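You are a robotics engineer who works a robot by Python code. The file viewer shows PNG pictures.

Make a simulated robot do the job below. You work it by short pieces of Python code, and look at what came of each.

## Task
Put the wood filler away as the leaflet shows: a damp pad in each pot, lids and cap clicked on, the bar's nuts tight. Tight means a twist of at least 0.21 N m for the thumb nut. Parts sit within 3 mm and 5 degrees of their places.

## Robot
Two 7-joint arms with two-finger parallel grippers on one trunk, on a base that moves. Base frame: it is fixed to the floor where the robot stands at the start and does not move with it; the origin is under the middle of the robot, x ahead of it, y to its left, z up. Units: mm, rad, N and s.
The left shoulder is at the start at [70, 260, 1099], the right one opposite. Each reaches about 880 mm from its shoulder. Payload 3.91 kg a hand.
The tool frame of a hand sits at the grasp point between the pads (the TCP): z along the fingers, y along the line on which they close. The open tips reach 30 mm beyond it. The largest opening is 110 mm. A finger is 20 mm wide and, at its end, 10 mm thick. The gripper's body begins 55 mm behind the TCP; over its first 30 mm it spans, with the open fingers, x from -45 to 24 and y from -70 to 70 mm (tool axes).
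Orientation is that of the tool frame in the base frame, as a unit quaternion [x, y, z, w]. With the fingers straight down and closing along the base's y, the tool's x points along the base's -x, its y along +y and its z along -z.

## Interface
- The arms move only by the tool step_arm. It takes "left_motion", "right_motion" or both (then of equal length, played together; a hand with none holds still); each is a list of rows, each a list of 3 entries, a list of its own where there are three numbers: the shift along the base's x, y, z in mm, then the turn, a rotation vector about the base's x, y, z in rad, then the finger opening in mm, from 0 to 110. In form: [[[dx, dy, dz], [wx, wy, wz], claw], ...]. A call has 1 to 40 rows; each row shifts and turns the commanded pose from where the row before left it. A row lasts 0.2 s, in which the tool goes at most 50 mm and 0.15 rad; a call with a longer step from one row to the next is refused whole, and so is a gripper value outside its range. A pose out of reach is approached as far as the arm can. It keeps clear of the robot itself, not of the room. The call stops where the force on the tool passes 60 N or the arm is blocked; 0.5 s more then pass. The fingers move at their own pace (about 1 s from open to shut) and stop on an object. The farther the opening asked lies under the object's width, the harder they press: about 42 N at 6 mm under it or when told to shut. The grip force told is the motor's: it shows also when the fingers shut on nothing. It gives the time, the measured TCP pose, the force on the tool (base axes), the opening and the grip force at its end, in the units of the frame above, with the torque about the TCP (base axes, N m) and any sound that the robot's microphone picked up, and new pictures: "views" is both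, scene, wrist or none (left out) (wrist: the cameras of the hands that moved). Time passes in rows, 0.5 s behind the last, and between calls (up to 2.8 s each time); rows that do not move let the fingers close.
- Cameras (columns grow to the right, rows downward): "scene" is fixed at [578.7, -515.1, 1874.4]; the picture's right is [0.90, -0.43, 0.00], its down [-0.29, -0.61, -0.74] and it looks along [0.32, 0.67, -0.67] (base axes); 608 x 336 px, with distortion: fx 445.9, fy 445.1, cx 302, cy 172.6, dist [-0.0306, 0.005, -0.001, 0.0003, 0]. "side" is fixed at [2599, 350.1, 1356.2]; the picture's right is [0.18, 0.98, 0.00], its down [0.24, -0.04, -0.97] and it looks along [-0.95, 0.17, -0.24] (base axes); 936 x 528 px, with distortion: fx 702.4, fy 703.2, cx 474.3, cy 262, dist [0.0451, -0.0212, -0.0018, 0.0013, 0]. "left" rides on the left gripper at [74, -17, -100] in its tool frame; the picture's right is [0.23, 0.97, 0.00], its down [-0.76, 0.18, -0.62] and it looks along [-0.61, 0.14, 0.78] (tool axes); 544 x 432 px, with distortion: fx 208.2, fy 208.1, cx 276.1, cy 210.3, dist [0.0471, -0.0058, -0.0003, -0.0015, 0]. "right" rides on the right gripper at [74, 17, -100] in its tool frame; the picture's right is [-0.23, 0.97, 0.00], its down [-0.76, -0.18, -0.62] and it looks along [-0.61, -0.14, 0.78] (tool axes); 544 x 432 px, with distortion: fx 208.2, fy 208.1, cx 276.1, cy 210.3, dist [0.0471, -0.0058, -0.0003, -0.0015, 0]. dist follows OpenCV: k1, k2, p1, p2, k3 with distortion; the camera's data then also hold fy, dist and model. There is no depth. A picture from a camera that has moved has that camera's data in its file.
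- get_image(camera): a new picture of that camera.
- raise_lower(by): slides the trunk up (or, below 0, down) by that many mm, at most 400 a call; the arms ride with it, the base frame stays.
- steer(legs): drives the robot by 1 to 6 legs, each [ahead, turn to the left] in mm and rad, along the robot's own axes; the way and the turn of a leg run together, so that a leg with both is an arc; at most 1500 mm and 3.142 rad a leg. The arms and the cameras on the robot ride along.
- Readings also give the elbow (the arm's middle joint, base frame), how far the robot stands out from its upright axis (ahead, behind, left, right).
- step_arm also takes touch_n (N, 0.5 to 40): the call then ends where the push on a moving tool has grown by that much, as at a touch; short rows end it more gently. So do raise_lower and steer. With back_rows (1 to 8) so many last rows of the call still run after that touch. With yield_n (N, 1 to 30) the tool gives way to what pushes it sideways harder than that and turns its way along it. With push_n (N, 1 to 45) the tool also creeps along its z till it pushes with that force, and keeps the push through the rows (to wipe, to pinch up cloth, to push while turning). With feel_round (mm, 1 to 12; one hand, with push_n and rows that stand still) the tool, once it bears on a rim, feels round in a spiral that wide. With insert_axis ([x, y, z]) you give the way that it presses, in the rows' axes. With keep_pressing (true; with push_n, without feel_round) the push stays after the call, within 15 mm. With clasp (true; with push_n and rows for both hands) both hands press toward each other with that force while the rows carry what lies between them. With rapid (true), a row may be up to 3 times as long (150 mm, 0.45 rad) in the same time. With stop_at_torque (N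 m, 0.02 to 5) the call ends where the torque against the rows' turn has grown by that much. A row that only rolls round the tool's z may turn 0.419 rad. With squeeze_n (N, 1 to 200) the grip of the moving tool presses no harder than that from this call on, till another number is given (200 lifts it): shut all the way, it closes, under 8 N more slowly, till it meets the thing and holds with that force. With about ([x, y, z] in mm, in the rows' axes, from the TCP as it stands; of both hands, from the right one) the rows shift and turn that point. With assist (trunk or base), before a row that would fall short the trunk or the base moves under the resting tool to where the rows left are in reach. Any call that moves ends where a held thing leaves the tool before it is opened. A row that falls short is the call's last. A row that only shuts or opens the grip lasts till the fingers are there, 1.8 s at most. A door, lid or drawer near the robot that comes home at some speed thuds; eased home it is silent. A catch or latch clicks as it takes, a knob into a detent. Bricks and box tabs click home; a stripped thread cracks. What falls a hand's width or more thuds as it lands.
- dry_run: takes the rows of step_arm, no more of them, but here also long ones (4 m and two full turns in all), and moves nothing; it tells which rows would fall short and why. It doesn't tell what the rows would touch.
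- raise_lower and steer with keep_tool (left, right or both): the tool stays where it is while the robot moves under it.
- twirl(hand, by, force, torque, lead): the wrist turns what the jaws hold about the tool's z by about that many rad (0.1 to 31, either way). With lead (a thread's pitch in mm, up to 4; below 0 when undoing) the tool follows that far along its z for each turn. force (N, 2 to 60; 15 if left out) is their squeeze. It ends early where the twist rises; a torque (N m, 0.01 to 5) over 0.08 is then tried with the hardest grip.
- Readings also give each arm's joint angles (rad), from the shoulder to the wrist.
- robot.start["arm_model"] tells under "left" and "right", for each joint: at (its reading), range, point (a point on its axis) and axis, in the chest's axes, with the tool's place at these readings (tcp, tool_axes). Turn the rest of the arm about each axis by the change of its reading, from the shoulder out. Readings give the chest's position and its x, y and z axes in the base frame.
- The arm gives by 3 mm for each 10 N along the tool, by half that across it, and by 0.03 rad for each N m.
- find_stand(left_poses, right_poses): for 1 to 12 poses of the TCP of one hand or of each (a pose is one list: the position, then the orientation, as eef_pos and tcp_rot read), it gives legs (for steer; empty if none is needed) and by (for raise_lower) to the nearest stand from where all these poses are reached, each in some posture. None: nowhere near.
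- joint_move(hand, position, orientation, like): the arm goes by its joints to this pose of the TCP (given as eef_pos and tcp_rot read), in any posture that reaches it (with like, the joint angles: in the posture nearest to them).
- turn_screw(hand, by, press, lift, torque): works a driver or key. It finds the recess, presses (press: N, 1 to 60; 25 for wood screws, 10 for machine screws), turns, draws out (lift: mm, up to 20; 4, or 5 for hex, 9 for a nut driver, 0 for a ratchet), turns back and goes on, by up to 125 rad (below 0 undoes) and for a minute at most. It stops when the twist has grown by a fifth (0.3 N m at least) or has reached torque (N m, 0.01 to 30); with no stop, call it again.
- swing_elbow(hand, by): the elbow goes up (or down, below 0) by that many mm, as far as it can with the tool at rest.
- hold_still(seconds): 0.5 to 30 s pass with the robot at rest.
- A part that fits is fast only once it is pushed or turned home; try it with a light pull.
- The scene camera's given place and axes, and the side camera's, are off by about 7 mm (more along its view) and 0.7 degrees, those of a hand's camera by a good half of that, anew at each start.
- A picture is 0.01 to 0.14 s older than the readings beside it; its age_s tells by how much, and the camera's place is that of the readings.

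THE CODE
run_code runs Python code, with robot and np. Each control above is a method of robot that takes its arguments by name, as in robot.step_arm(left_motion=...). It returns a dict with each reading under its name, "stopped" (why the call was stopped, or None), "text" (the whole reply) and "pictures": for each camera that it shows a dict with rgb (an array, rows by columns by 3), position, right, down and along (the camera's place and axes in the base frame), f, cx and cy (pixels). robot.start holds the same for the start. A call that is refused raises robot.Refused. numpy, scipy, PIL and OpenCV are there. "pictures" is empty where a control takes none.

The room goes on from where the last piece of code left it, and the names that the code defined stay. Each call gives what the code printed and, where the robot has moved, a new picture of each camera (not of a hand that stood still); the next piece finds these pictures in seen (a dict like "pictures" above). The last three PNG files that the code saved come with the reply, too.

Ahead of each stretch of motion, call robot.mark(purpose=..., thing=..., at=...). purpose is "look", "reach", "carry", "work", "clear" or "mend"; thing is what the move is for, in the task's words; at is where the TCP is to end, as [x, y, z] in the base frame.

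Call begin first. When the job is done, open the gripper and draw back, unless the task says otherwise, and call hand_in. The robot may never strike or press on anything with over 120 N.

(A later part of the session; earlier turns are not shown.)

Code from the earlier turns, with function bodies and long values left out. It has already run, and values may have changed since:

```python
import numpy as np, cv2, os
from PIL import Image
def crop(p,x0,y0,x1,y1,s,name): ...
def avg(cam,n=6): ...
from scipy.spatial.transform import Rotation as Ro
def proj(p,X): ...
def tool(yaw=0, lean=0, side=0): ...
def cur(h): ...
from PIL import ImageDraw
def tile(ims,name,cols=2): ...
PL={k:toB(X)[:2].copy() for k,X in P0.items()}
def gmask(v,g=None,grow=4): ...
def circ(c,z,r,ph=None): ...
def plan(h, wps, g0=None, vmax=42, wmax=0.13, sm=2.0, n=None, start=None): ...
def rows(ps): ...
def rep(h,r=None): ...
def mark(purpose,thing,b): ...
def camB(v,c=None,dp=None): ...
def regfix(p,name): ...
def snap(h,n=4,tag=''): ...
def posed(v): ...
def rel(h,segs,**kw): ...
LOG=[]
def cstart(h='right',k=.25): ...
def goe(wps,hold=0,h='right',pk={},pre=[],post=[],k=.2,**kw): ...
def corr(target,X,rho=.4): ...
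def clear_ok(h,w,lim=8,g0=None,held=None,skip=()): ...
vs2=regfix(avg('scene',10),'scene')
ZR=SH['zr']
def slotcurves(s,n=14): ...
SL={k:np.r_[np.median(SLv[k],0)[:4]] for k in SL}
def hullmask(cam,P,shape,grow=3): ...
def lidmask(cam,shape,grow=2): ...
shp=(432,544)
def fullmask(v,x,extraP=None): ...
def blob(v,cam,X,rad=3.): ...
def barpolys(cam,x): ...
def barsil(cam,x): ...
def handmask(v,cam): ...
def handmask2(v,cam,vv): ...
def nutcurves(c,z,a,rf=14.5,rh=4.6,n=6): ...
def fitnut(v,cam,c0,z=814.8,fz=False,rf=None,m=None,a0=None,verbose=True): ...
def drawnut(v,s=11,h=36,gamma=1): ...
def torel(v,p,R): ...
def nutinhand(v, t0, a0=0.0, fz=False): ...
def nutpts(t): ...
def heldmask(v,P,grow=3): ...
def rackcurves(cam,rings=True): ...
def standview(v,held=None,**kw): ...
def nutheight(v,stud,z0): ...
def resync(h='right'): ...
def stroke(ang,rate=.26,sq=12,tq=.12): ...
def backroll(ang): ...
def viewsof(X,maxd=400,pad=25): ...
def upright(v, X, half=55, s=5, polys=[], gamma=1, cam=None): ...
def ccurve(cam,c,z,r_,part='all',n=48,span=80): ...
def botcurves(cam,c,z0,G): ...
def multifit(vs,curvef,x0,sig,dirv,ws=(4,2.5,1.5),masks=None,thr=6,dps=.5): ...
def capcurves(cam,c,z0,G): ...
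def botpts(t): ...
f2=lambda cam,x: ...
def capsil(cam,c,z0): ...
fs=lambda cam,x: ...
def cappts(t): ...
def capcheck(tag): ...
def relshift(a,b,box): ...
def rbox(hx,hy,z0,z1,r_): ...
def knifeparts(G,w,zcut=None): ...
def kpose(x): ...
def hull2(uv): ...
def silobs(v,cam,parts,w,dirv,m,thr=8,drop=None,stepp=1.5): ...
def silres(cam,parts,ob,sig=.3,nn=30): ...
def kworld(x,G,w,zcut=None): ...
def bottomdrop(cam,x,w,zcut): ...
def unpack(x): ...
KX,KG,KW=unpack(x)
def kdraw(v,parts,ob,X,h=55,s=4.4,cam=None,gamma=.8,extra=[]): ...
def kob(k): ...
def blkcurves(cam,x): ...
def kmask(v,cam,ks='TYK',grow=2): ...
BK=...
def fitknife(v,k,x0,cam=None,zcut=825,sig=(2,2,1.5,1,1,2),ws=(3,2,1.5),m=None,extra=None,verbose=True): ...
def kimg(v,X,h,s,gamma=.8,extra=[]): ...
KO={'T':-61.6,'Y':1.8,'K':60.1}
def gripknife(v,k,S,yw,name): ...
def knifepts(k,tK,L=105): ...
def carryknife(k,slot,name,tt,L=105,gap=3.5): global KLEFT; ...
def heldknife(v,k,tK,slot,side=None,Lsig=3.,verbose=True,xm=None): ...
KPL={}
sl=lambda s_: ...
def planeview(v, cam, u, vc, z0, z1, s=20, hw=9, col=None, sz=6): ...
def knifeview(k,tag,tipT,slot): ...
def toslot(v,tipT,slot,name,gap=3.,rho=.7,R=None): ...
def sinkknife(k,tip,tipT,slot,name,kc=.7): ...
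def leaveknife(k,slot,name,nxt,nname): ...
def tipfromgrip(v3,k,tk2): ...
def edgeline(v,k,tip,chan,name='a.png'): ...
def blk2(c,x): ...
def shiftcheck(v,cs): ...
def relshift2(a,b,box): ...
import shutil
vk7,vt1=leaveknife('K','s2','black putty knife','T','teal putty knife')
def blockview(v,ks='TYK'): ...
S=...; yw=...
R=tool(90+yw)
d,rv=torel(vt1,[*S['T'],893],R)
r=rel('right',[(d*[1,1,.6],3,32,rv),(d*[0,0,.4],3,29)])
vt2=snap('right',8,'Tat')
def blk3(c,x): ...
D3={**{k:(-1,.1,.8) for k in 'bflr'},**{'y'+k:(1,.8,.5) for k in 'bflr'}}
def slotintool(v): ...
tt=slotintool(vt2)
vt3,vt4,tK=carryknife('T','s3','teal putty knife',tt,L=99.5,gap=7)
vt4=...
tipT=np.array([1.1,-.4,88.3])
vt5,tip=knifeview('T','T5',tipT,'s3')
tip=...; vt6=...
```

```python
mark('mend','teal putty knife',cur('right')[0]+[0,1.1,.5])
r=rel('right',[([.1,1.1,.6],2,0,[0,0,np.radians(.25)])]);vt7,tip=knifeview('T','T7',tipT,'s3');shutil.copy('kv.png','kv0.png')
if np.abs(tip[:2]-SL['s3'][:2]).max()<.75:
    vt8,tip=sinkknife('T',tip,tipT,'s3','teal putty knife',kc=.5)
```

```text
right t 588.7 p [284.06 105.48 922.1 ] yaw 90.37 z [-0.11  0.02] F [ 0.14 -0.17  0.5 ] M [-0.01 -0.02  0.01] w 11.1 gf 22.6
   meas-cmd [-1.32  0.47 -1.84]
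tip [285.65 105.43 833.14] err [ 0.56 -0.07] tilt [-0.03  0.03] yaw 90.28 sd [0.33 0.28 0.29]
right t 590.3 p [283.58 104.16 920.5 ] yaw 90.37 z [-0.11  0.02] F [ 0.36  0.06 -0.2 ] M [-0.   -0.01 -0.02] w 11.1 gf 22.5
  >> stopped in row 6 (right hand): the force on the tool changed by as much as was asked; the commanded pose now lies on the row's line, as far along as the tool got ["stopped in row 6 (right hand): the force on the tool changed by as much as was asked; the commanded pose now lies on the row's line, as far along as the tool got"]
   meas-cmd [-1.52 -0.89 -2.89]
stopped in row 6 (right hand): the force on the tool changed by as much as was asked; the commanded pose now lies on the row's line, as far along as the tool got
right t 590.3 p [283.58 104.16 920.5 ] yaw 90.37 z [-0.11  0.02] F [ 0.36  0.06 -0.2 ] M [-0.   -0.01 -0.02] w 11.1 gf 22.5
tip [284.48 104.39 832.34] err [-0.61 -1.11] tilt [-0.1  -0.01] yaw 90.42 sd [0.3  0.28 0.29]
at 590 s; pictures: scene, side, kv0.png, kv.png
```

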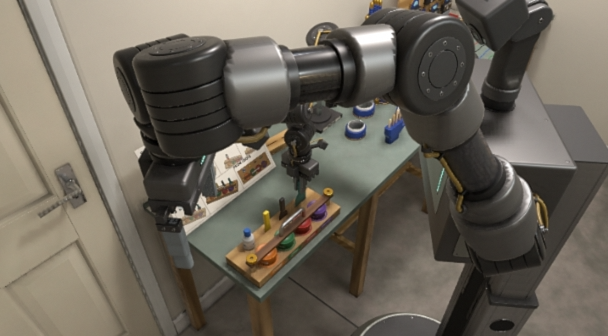

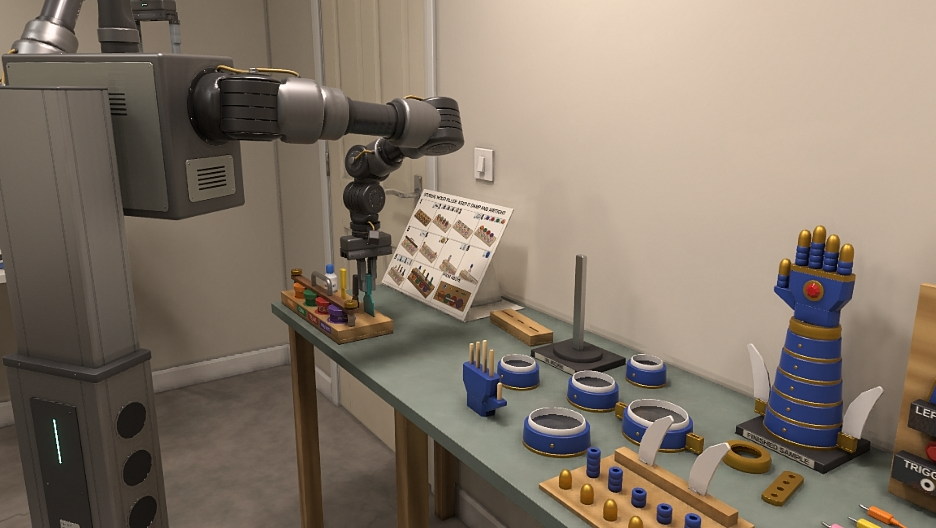

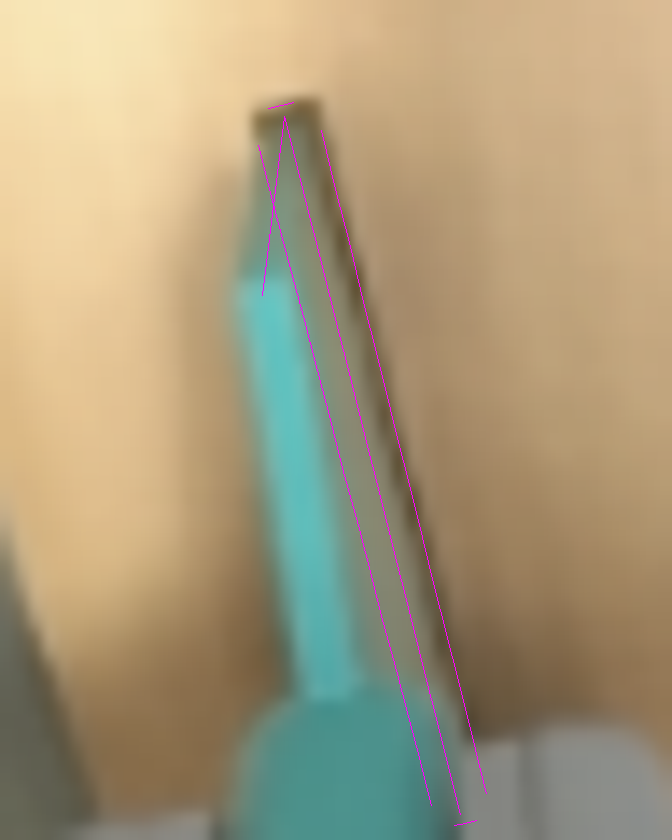

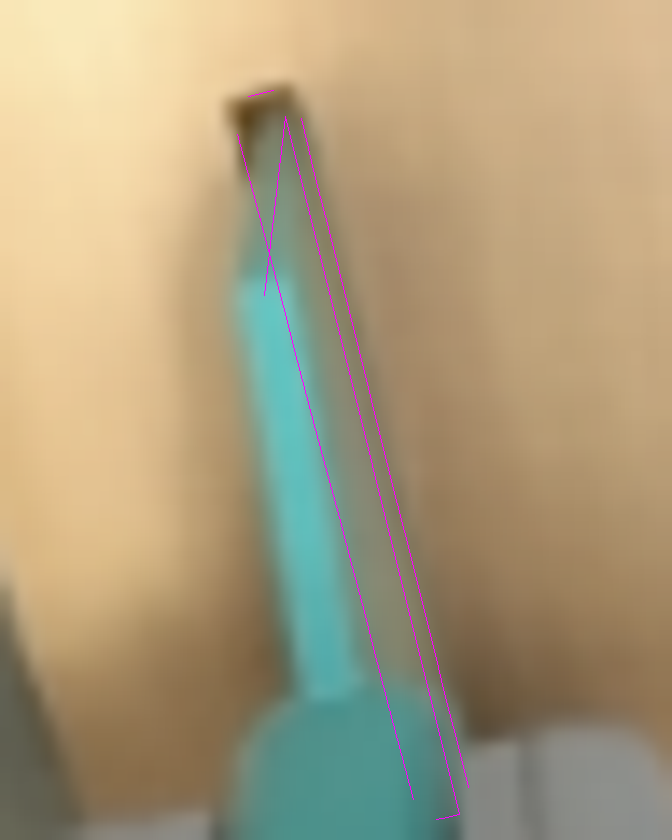

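```python
def topview(v,c,hu=9,hv=6,s=40,z=ZR):
    us=c[0]+hu-(np.arange(int(2*hu*s))+.5)/s;vs_=c[1]+hv-(np.arange(int(2*hv*s))+.5)/s
    P=np.stack(np.broadcast_arrays(us[:,None],vs_[None,:],z),-1);uv=proj(camB(v),P.reshape(-1,3)).reshape(*P.shape[:2],2).astype(np.float32)
    I=cv2.remap(v['rgb'],uv[...,0],uv[...,1],cv2.INTER_CUBIC);im=Image.fromarray(I);d=ImageDraw.Draw(im)
    T=lambda u,v_:((c[1]+hv-v_)*s,(c[0]+hu-u)*s)
    d.line([T(c[0]-hu,c[1]-2.07),T(c[0],c[1]-2.07),T(c[0],c[1]+2.07),T(c[0]-hu,c[1]+2.07)],fill=(255,0,255))
    for k in range(1,6): d.line([T(c[0]-k,c[1]+3),T(c[0]-k,c[1]+3.5)],fill=(255,0,255))
    return im
c=np.array([SL['s3'][0]+SL['s3'][2],SL['s3'][1]+.1])
tile([topview(v,c,7,5.5,42) for v in(vt5,vt6,vt7,vt8)],'a.png',4)
for v in(vt4,vt5,vt6,vt7,vt8):
    p0,R0=posed(v);print(v['tag'],p0.round(2),v['tp0'].round(2),(p0+R0@tipT).round(2))
print([(l[0],l[2].round(2)) for l in LOG[-6:]])
vs4=regfix(avg('scene',12),'scene');p0,R0=posed(vt8);tip=p0+R0@tipT
kdraw(vs4,kworld(np.r_[tip+[0,0,99.5],.3,0,0],KG,KW['T']),None,tip+[0,0,15],40,11,cam=vs2['_cam'],extra=sl('s3')).save('b.png')
```

```text
T4 [284.56 107.03 926.92] [284.71 105.96 926.3 ] [285.5  107.5  838.62]
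T5 [283.91 105.38 923.7 ] [284.75 105.06 923.4 ] [284.98 105.9  835.4 ]
Tin [283.78 103.97 920.61] [283.84 103.5  920.7 ] [284.87 104.42 832.31]
T7 [284.6  104.97 921.44] [284.06 105.48 922.1 ] [285.65 105.43 833.14]
Tin [283.53 104.01 920.64] [283.58 104.16 920.5 ] [284.48 104.39 832.34]
[(581.7, array([451.24, 390.37, 896.78])), (585.6, array([286.15, 105.47, 929.57])), (586.6, array([285.2 , 104.19, 925.74])), (588.0, array([285.28, 103.91, 923.34])), (588.7, array([285.38, 105.01, 923.94])), (590.3, array([285.1 , 105.05, 923.39]))]
at 590 s; pictures: a.png, b.png
```

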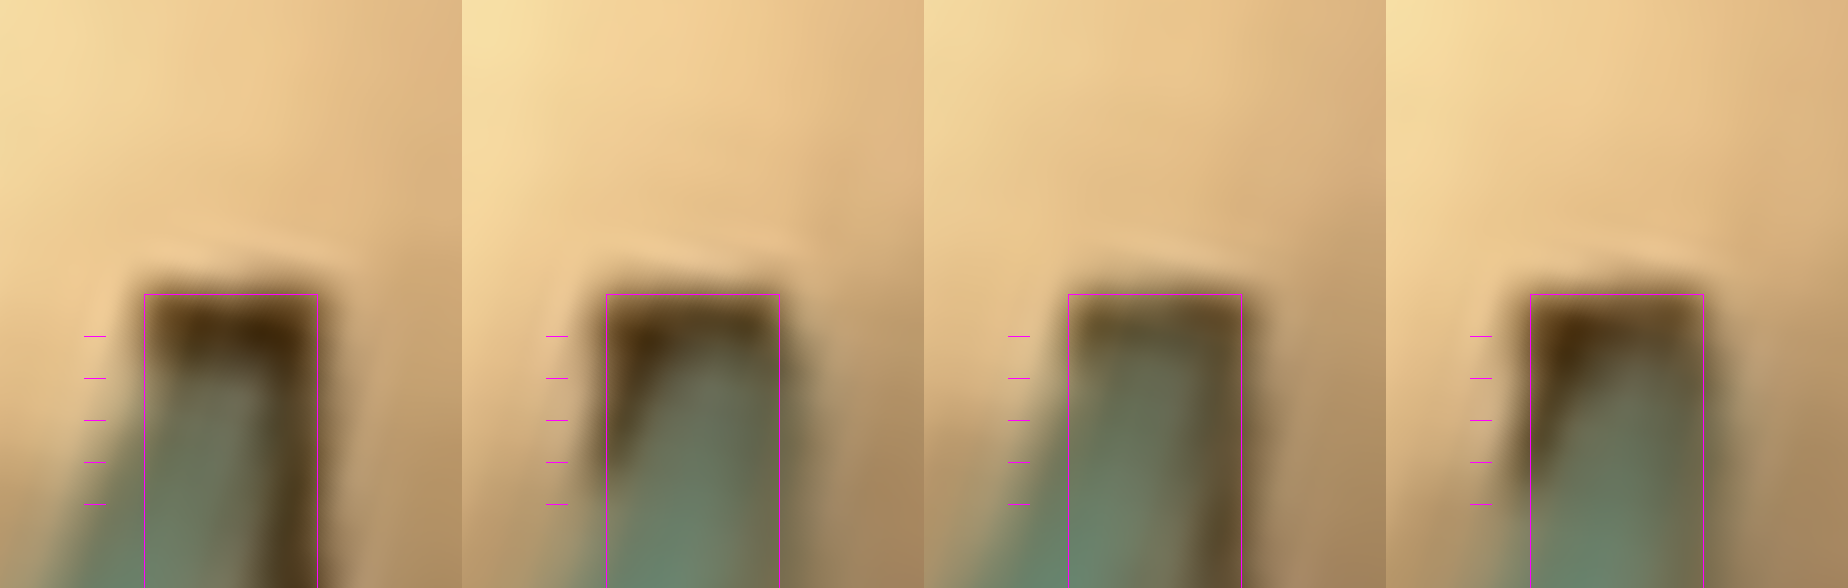

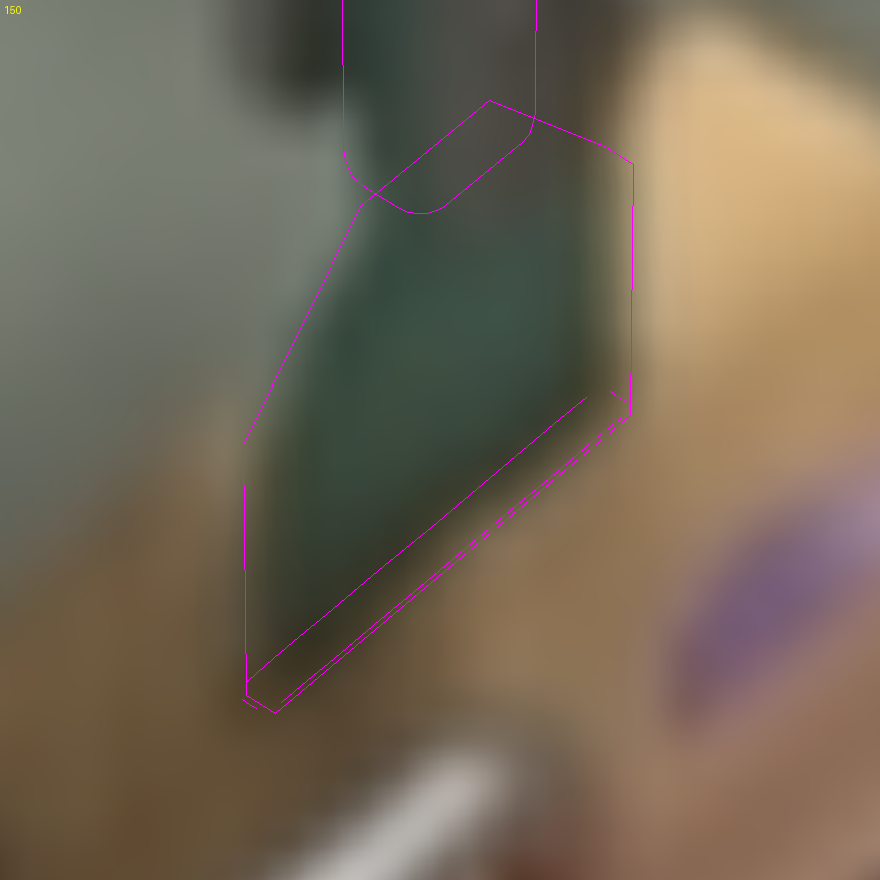

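```python
import inspect
print(cur('right'))
```

```text
(array([283.58, 104.16, 920.5 ]), array([[ 1.  ,  0.01, -0.  ],
       [ 0.01, -1.  ,  0.  ],
       [-0.  , -0.  , -1.  ]]))
at 590 s; pictures: none, as the robot has not moved
```

```python
mark('mend','teal putty knife',cur('right')[0]+[.4,1.4,.3])
r=rel('right',[([.4,1.4,.3],2),([0,0,0],2)]);print(r['stopped']);rep('right')
v,tip=knifeview('T','t9',tipT,'s3')
```

```text
right t 591.1 p [283.79 106.59 920.9 ] yaw 90.37 z [-0.11  0.02] F [0.62 0.16 0.5 ] M [ 0.01 -0.   -0.01] w 11.1 gf 22.6
   meas-cmd [-1.71  0.14 -2.79]
None
right t 591.1 p [283.79 106.59 920.9 ] yaw 90.37 z [-0.11  0.02] F [0.62 0.16 0.5 ] M [ 0.01 -0.   -0.01] w 11.1 gf 22.6
tip [285.52 106.76 832.13] err [0.44 1.26] tilt [-0.03  0.01] yaw 90.41 sd [0.31 0.29 0.31]
at 591 s; pictures: scene, side, kv.png
```

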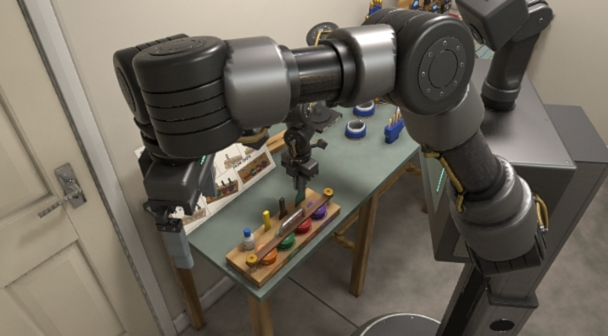

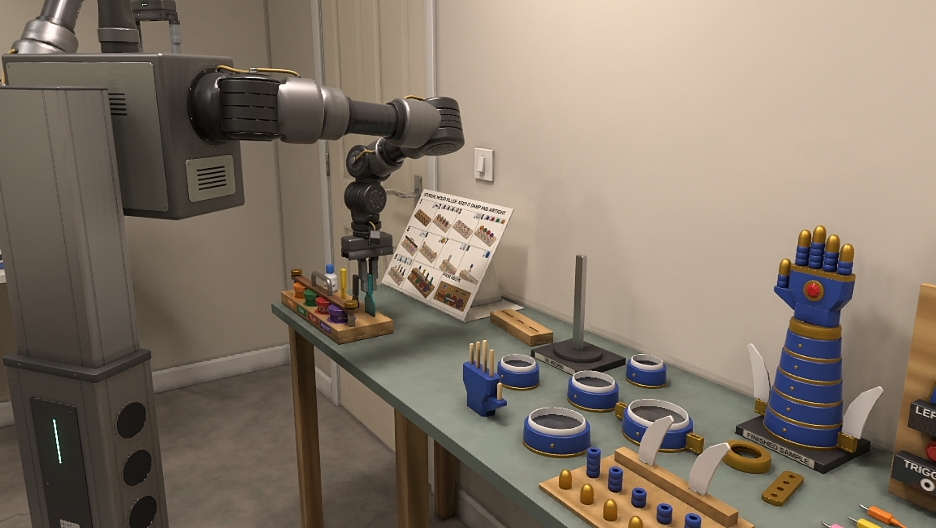

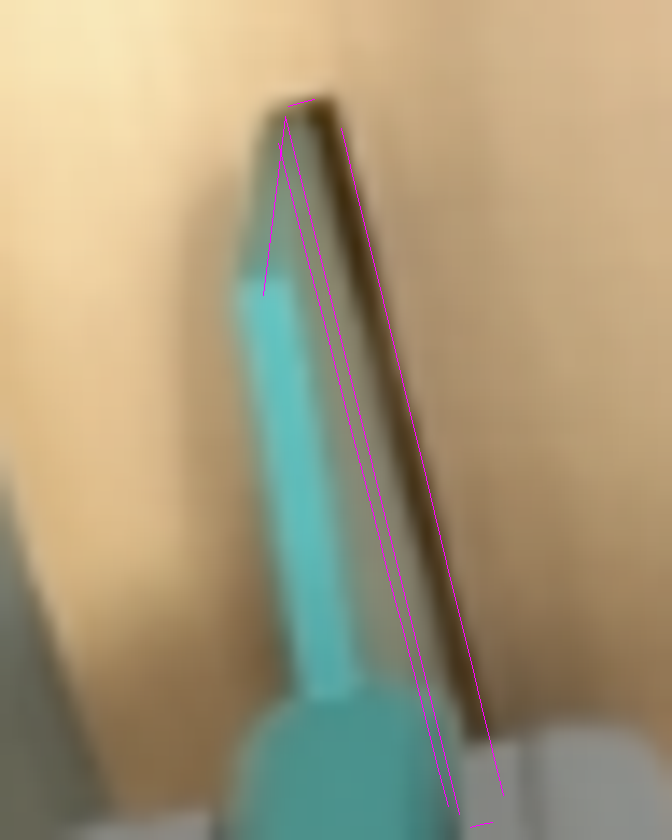

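```python
mark('carry','teal putty knife',cur('right')[0]+[-.3,-.6,-22.5])
r=rel('right',[([-.3,-.6,0],1),([0,0,-2.],3),([0,0,0],2)]);print(r['stopped']);rep('right')
v,tip=knifeview('T','t10',tipT,'s3')
```

```text
right t 592.4 p [284.81 104.71 918.4 ] yaw 90.37 z [-0.11  0.02] F [0.4  0.15 0.5 ] M [ 0.02 -0.01 -0.01] w 11.1 gf 22.6
   meas-cmd [-0.39 -1.14 -3.29]
None
right t 592.4 p [284.81 104.71 918.4 ] yaw 90.37 z [-0.11  0.02] F [0.4  0.15 0.5 ] M [ 0.02 -0.01 -0.01] w 11.1 gf 22.6
tip [285.17 105.8  829.68] err [0.08 0.3 ] tilt [-0.11  0.06] yaw 90.43 sd [0.31 0.26 0.29]
at 592 s; pictures: scene, side, kv.png
```

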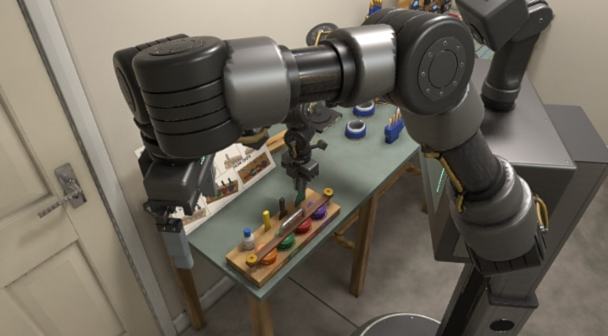

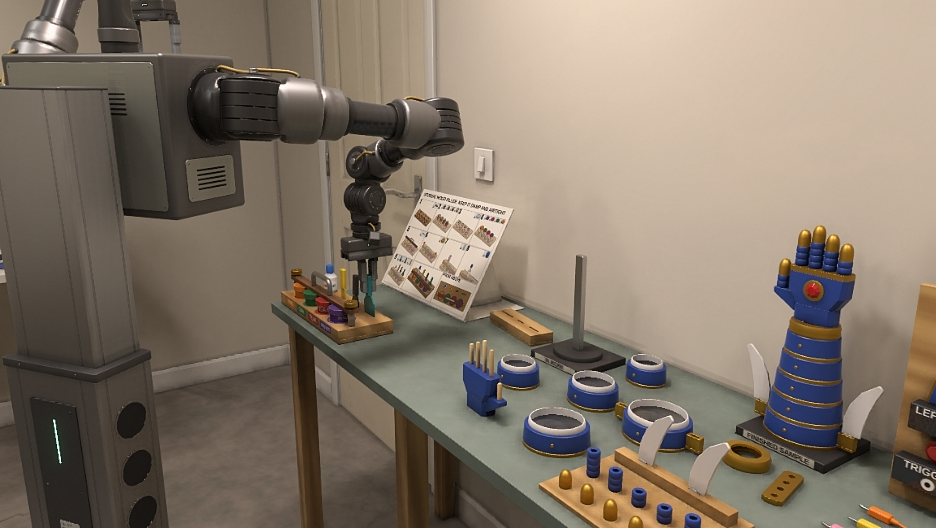

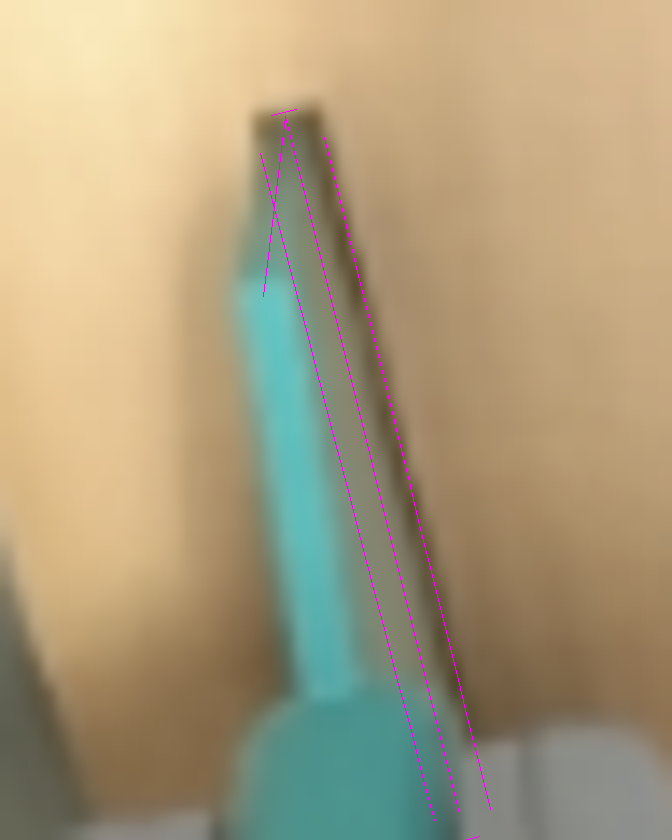

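```python
r=rel('right',[([0,0,-12],5),([0,0,-11],8)],touch_n=4);print(r['stopped']);rep('right')
v,tip=knifeview('T','t11',tipT,'s3')
```

```text
right t 595.4 p [284.61 104.25 898.5 ] yaw 90.37 z [-0.11  0.02] F [-0.88 -0.26  0.6 ] M [-0.03  0.   -0.03] w 11.1 gf 23.0
  >> stopped in row 13 (right hand): the force on the tool changed by as much as was asked; the commanded pose now lies on the row's line, as far along as the tool got ["stopped in row 13 (right hand): the force on the tool changed by as much as was asked; the commanded pose now lies on the row's line, as far along as the tool got"]
   meas-cmd [-0.59 -1.6  -2.68]
stopped in row 13 (right hand): the force on the tool changed by as much as was asked; the commanded pose now lies on the row's line, as far along as the tool got
right t 595.4 p [284.61 104.25 898.5 ] yaw 90.37 z [-0.11  0.02] F [-0.88 -0.26  0.6 ] M [-0.03  0.   -0.03] w 11.1 gf 23.0
tip [284.97 105.45 810.38] err [-0.12 -0.05] tilt [-0.08 -0.  ] yaw 90.39 sd [0.26 0.21 0.27]
at 595 s; pictures: scene, right, side, kv.png
```

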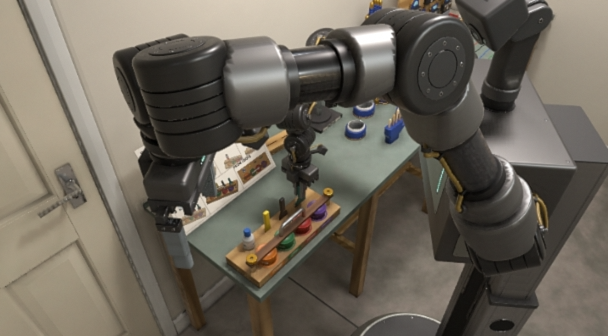

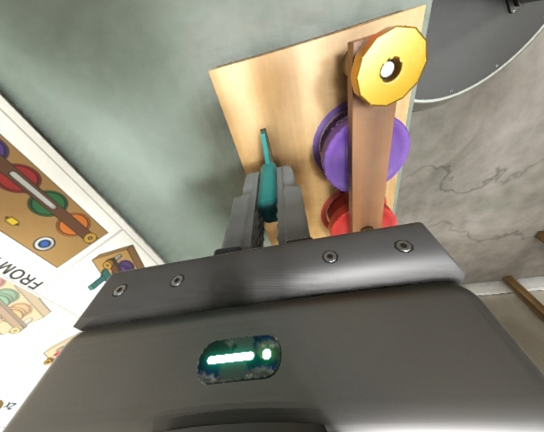

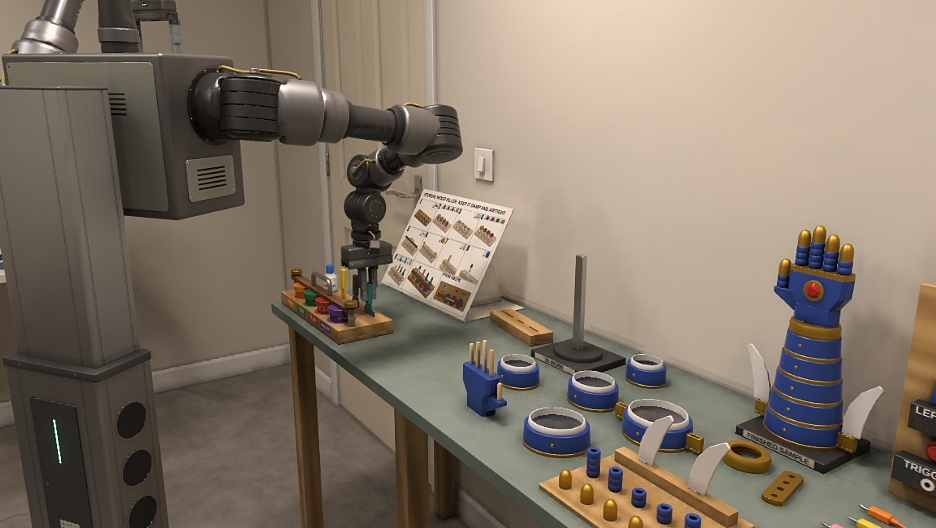

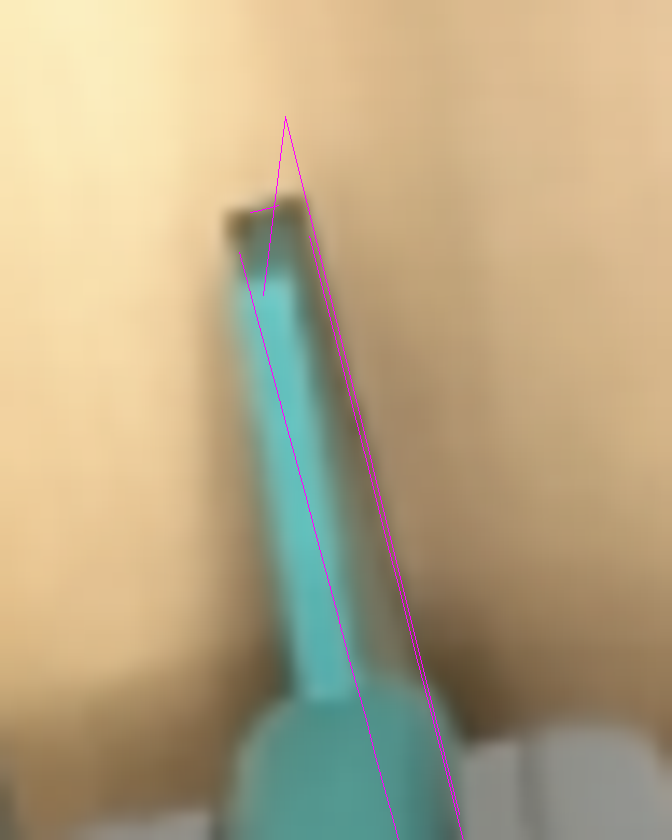

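```python
v,_=leaveknife('T','s3','teal putty knife',None,None)
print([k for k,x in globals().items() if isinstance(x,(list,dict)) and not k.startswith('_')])
```

```text
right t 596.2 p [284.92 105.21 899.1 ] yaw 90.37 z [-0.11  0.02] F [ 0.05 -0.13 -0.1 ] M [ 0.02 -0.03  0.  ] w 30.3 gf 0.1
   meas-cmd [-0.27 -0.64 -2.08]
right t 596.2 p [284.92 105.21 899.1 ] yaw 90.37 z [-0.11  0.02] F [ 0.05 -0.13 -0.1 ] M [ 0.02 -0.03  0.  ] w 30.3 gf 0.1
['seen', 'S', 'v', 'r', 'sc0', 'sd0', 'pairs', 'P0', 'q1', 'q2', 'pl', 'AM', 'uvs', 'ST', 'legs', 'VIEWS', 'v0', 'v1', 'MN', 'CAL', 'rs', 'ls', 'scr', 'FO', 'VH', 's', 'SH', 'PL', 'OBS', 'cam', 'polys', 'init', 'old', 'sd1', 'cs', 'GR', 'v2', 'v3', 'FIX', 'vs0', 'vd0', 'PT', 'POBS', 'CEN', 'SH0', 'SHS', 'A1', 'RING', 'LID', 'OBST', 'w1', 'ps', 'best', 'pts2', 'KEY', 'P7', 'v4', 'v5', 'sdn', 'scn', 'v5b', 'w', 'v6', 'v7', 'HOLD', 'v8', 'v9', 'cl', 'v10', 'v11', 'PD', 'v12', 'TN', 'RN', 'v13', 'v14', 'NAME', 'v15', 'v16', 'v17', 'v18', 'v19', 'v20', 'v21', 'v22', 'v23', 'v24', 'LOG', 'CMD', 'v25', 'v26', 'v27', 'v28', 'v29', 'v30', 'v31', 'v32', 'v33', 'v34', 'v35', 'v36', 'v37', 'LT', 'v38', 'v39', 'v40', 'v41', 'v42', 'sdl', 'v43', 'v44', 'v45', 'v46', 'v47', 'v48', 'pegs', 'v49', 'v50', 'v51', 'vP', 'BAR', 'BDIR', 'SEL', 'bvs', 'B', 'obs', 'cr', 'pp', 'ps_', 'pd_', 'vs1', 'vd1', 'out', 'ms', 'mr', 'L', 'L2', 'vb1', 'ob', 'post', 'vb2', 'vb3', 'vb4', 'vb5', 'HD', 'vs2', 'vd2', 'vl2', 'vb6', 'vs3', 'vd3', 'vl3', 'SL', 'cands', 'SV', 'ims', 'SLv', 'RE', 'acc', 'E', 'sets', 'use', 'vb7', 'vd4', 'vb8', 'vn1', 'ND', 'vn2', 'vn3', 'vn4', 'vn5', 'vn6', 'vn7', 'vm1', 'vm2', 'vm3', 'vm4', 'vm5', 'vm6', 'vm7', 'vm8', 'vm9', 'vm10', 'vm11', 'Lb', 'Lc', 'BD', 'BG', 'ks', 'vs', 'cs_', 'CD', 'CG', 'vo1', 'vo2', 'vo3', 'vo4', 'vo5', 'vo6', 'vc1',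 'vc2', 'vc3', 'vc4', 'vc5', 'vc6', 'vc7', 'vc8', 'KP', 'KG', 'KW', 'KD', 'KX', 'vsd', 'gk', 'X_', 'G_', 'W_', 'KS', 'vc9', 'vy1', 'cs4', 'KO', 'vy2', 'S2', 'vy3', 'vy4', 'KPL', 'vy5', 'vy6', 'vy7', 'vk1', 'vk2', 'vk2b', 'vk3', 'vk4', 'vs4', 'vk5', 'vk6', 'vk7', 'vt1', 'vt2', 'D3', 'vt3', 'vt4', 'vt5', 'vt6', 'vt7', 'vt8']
at 596 s; pictures: scene, right, side
```

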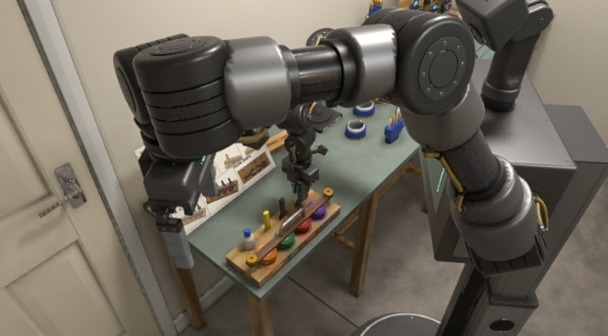

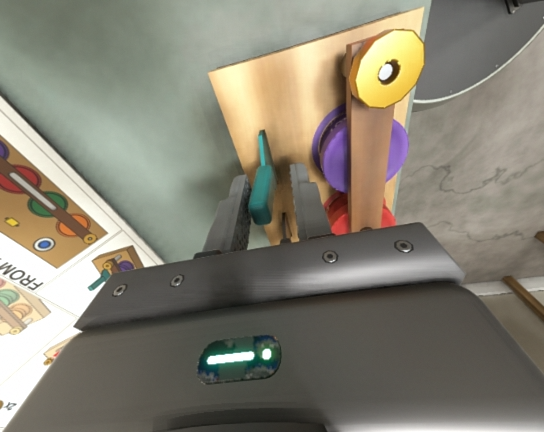

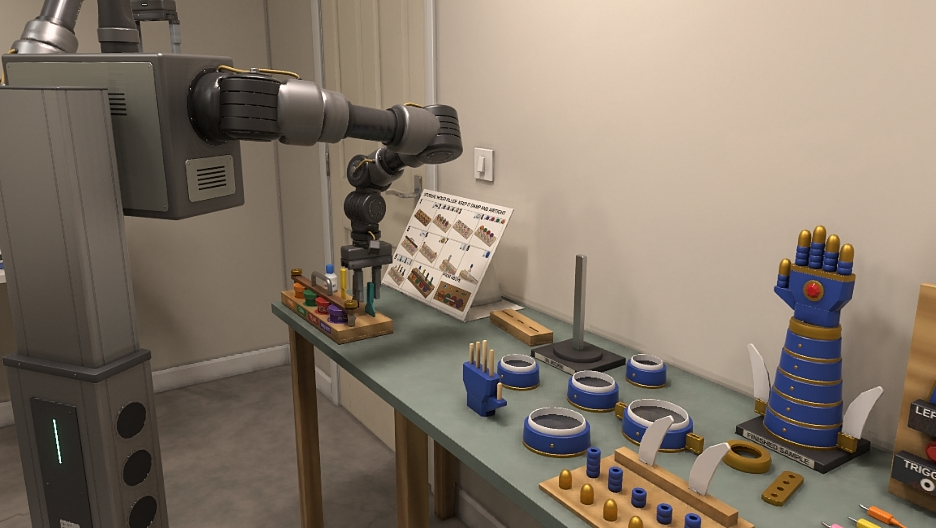

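```python
vt12=v
def freeview(v,ks='T'):
    cam=camB(v);m=np.zeros(shp,np.uint8)
    for kk,c in KPL.items():
        for P in kworld(c,KG,KW[kk]): m|=hullmask(cam,P,shp,7)
    m|=hullmask(cam,np.vstack([circ(PL['wB'],z,17.5) for z in(832,903)]),shp,2)
    v['xm']=m;p0,R0=standview(v,None,verbose=False);del v['xm'];print('tcp',p0.round(2))
freeview(vt12)
def leanfit(v,k,x0,verbose=True):
    def extra(x):
        t,R=kpose(x);tip=t+R@[0,0,KG['L']];return np.r_[(tip[:2]-SL[{'Y':'s1','K':'s2','T':'s3'}[k]][:2])/.7,(tip[2]-809.8)/.5]
    x=fitknife(v,k,x0,zcut=832,sig=(2,4,1.5,1,1,4),extra=extra,ws=(4,3,2,1.5),verbose=verbose)
    t,R=kpose(x);s=SL[{'Y':'s1','K':'s2','T':'s3'}[k]][:2]
    print(k,'lean',np.degrees(R[:2,2]).round(2),'top off',(t[:2]-s).round(2),'mid off',((t+R@[0,0,KG['L']/2])[:2]-s).round(2),'tip off',((t+R@[0,0,KG['L']])[:2]-s).round(2))
    return x
xT=leanfit(vt12,'T',KPL['T']+[0,4,0,0,0,-2.5])
im=kimg(vt12,np.r_[SL['s3'][:2],880],60,6);im.save('a.png') if hasattr(im,'save') else Image.fromarray(im).save('a.png')
for e in LOG:
    s=str(e)
    if 'twist' in s: print(s[:600]);print('--')
```

```text
tcp [284.66 104.32 898.5 ]
T [285.3  110.59 908.72  -0.1    0.43  -2.85] +- [0.66 0.23 0.67 0.63 0.62 0.34] [43, 20] rms 1.1
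T lean [0.43 2.85] top off [0.21 5.09] mid off [-0.17  2.61] tip off [-0.55  0.13]
at 596 s; pictures: a.png
```

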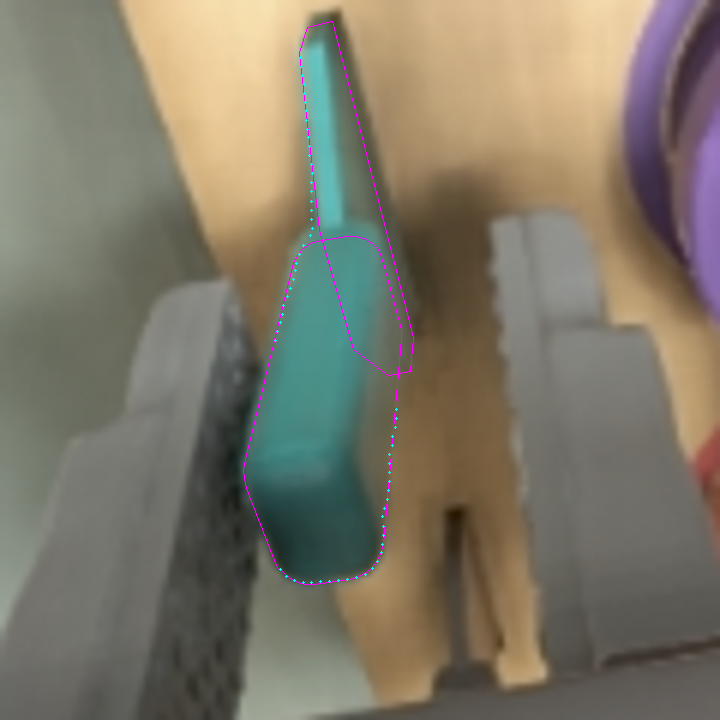

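```python
p0=cur('right')[0];pe=np.array([270,85,1085.])
w=[(p0+[0,2,14],None,34,10),(p0+[0,2,60],None,36,22),(pe,None,80)]
ps=plan('right',w,g0=30)
rw=rows(plan('right',w,start=cstart('right',.2),g0=30))
print(len(rw),[np.round(x[0],1).tolist()+[round(x[2])] for x in rw])
d=robot.dry_run(right_motion=rw);print(d['text'][:600])
print(clear_ok('right',w,lim=2,g0=30,skip=('table','pT')))
```

```text
9 [[-0.0, 0.3, 2.4, 31], [-0.0, 0.8, 7.4, 32], [-0.0, 0.7, 14.8, 34], [-0.0, -0.1, 20.4, 36], [-0.5, -3.1, 28.1, 41], [-1.2, -6.9, 36.3, 53], [-1.4, -8.2, 39.2, 67], [-1.0, -5.8, 27.9, 77], [-0.4, -2.1, 9.9, 80]]
every row is in reach
clear {'pots': (17, 0), 'bar': (31, 0), 'nutR': (43, 0), 'rack': (37, 0)}
True
at 596 s; pictures: scene, side
```

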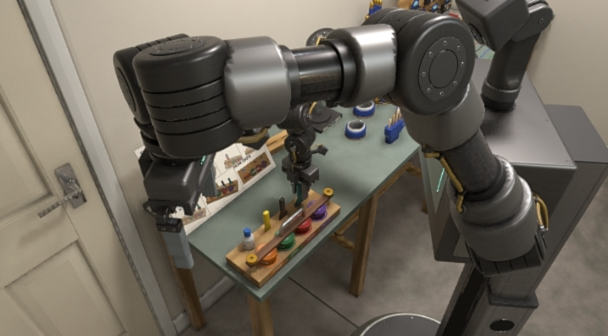

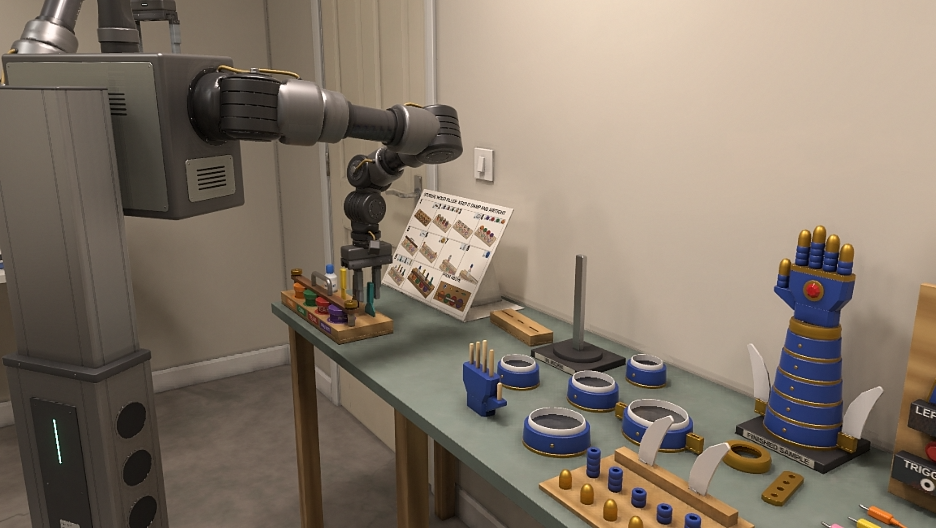

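```python
mark('clear','teal putty knife',pe)
r=goe(w,hold=1,pk={'g0':30});print(r['stopped']);rep('right');print(r.get('sound'), r['text'][-300:])
vf=snap('right',12,'final')
from PIL import Image
Image.fromarray(np.clip(vf['rgb'],0,255).astype(np.uint8)).crop((100,0,444,300)).resize((1376,1200),Image.LANCZOS).save('f1.png')
sdF=avg('side',10);scF=avg('scene',10)
Image.fromarray(np.clip(sdF['rgb'],0,255).astype(np.uint8)).crop((265,245,415,355)).resize((1200,880),Image.LANCZOS).save('f2.png')
Image.fromarray(np.clip(scF['rgb'],0,255).astype(np.uint8)).crop((215,170,355,295)).resize((1120,1000),Image.LANCZOS).save('f3.png')
```

```text
right t 598.7 p [ 271.21   84.49 1085.6 ] yaw 90.24 z [0.02 0.11] F [0.3  0.19 0.6 ] M [-0.01  0.    0.01] w 79.4 gf 0.0
   meas-cmd [ 0.25 -0.93 -2.05]
None
right t 598.7 p [ 271.21   84.49 1085.6 ] yaw 90.24 z [0.02 0.11] F [0.3  0.19 0.6 ] M [-0.01  0.    0.01] w 79.4 gf 0.0
None n about the tool's z of: [0.698, -5.061]
trunk travel left (down, up): [-829.0, 111.0]
robot x, y, heading: [1250.4, -67.7, 2.595]
stands out: [567.0, 284.0, 487.0, 522.0]
chest position: [1249.1, -66.9, 1318.5]
chest axes: [[-0.8556, 0.5176, -0.0002], [-0.5176, -0.8556, 0.0004], [0.0, 0.0004, 1.0]]
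at 599 s; pictures: scene, right, side, f1.png, f2.png, f3.png
```

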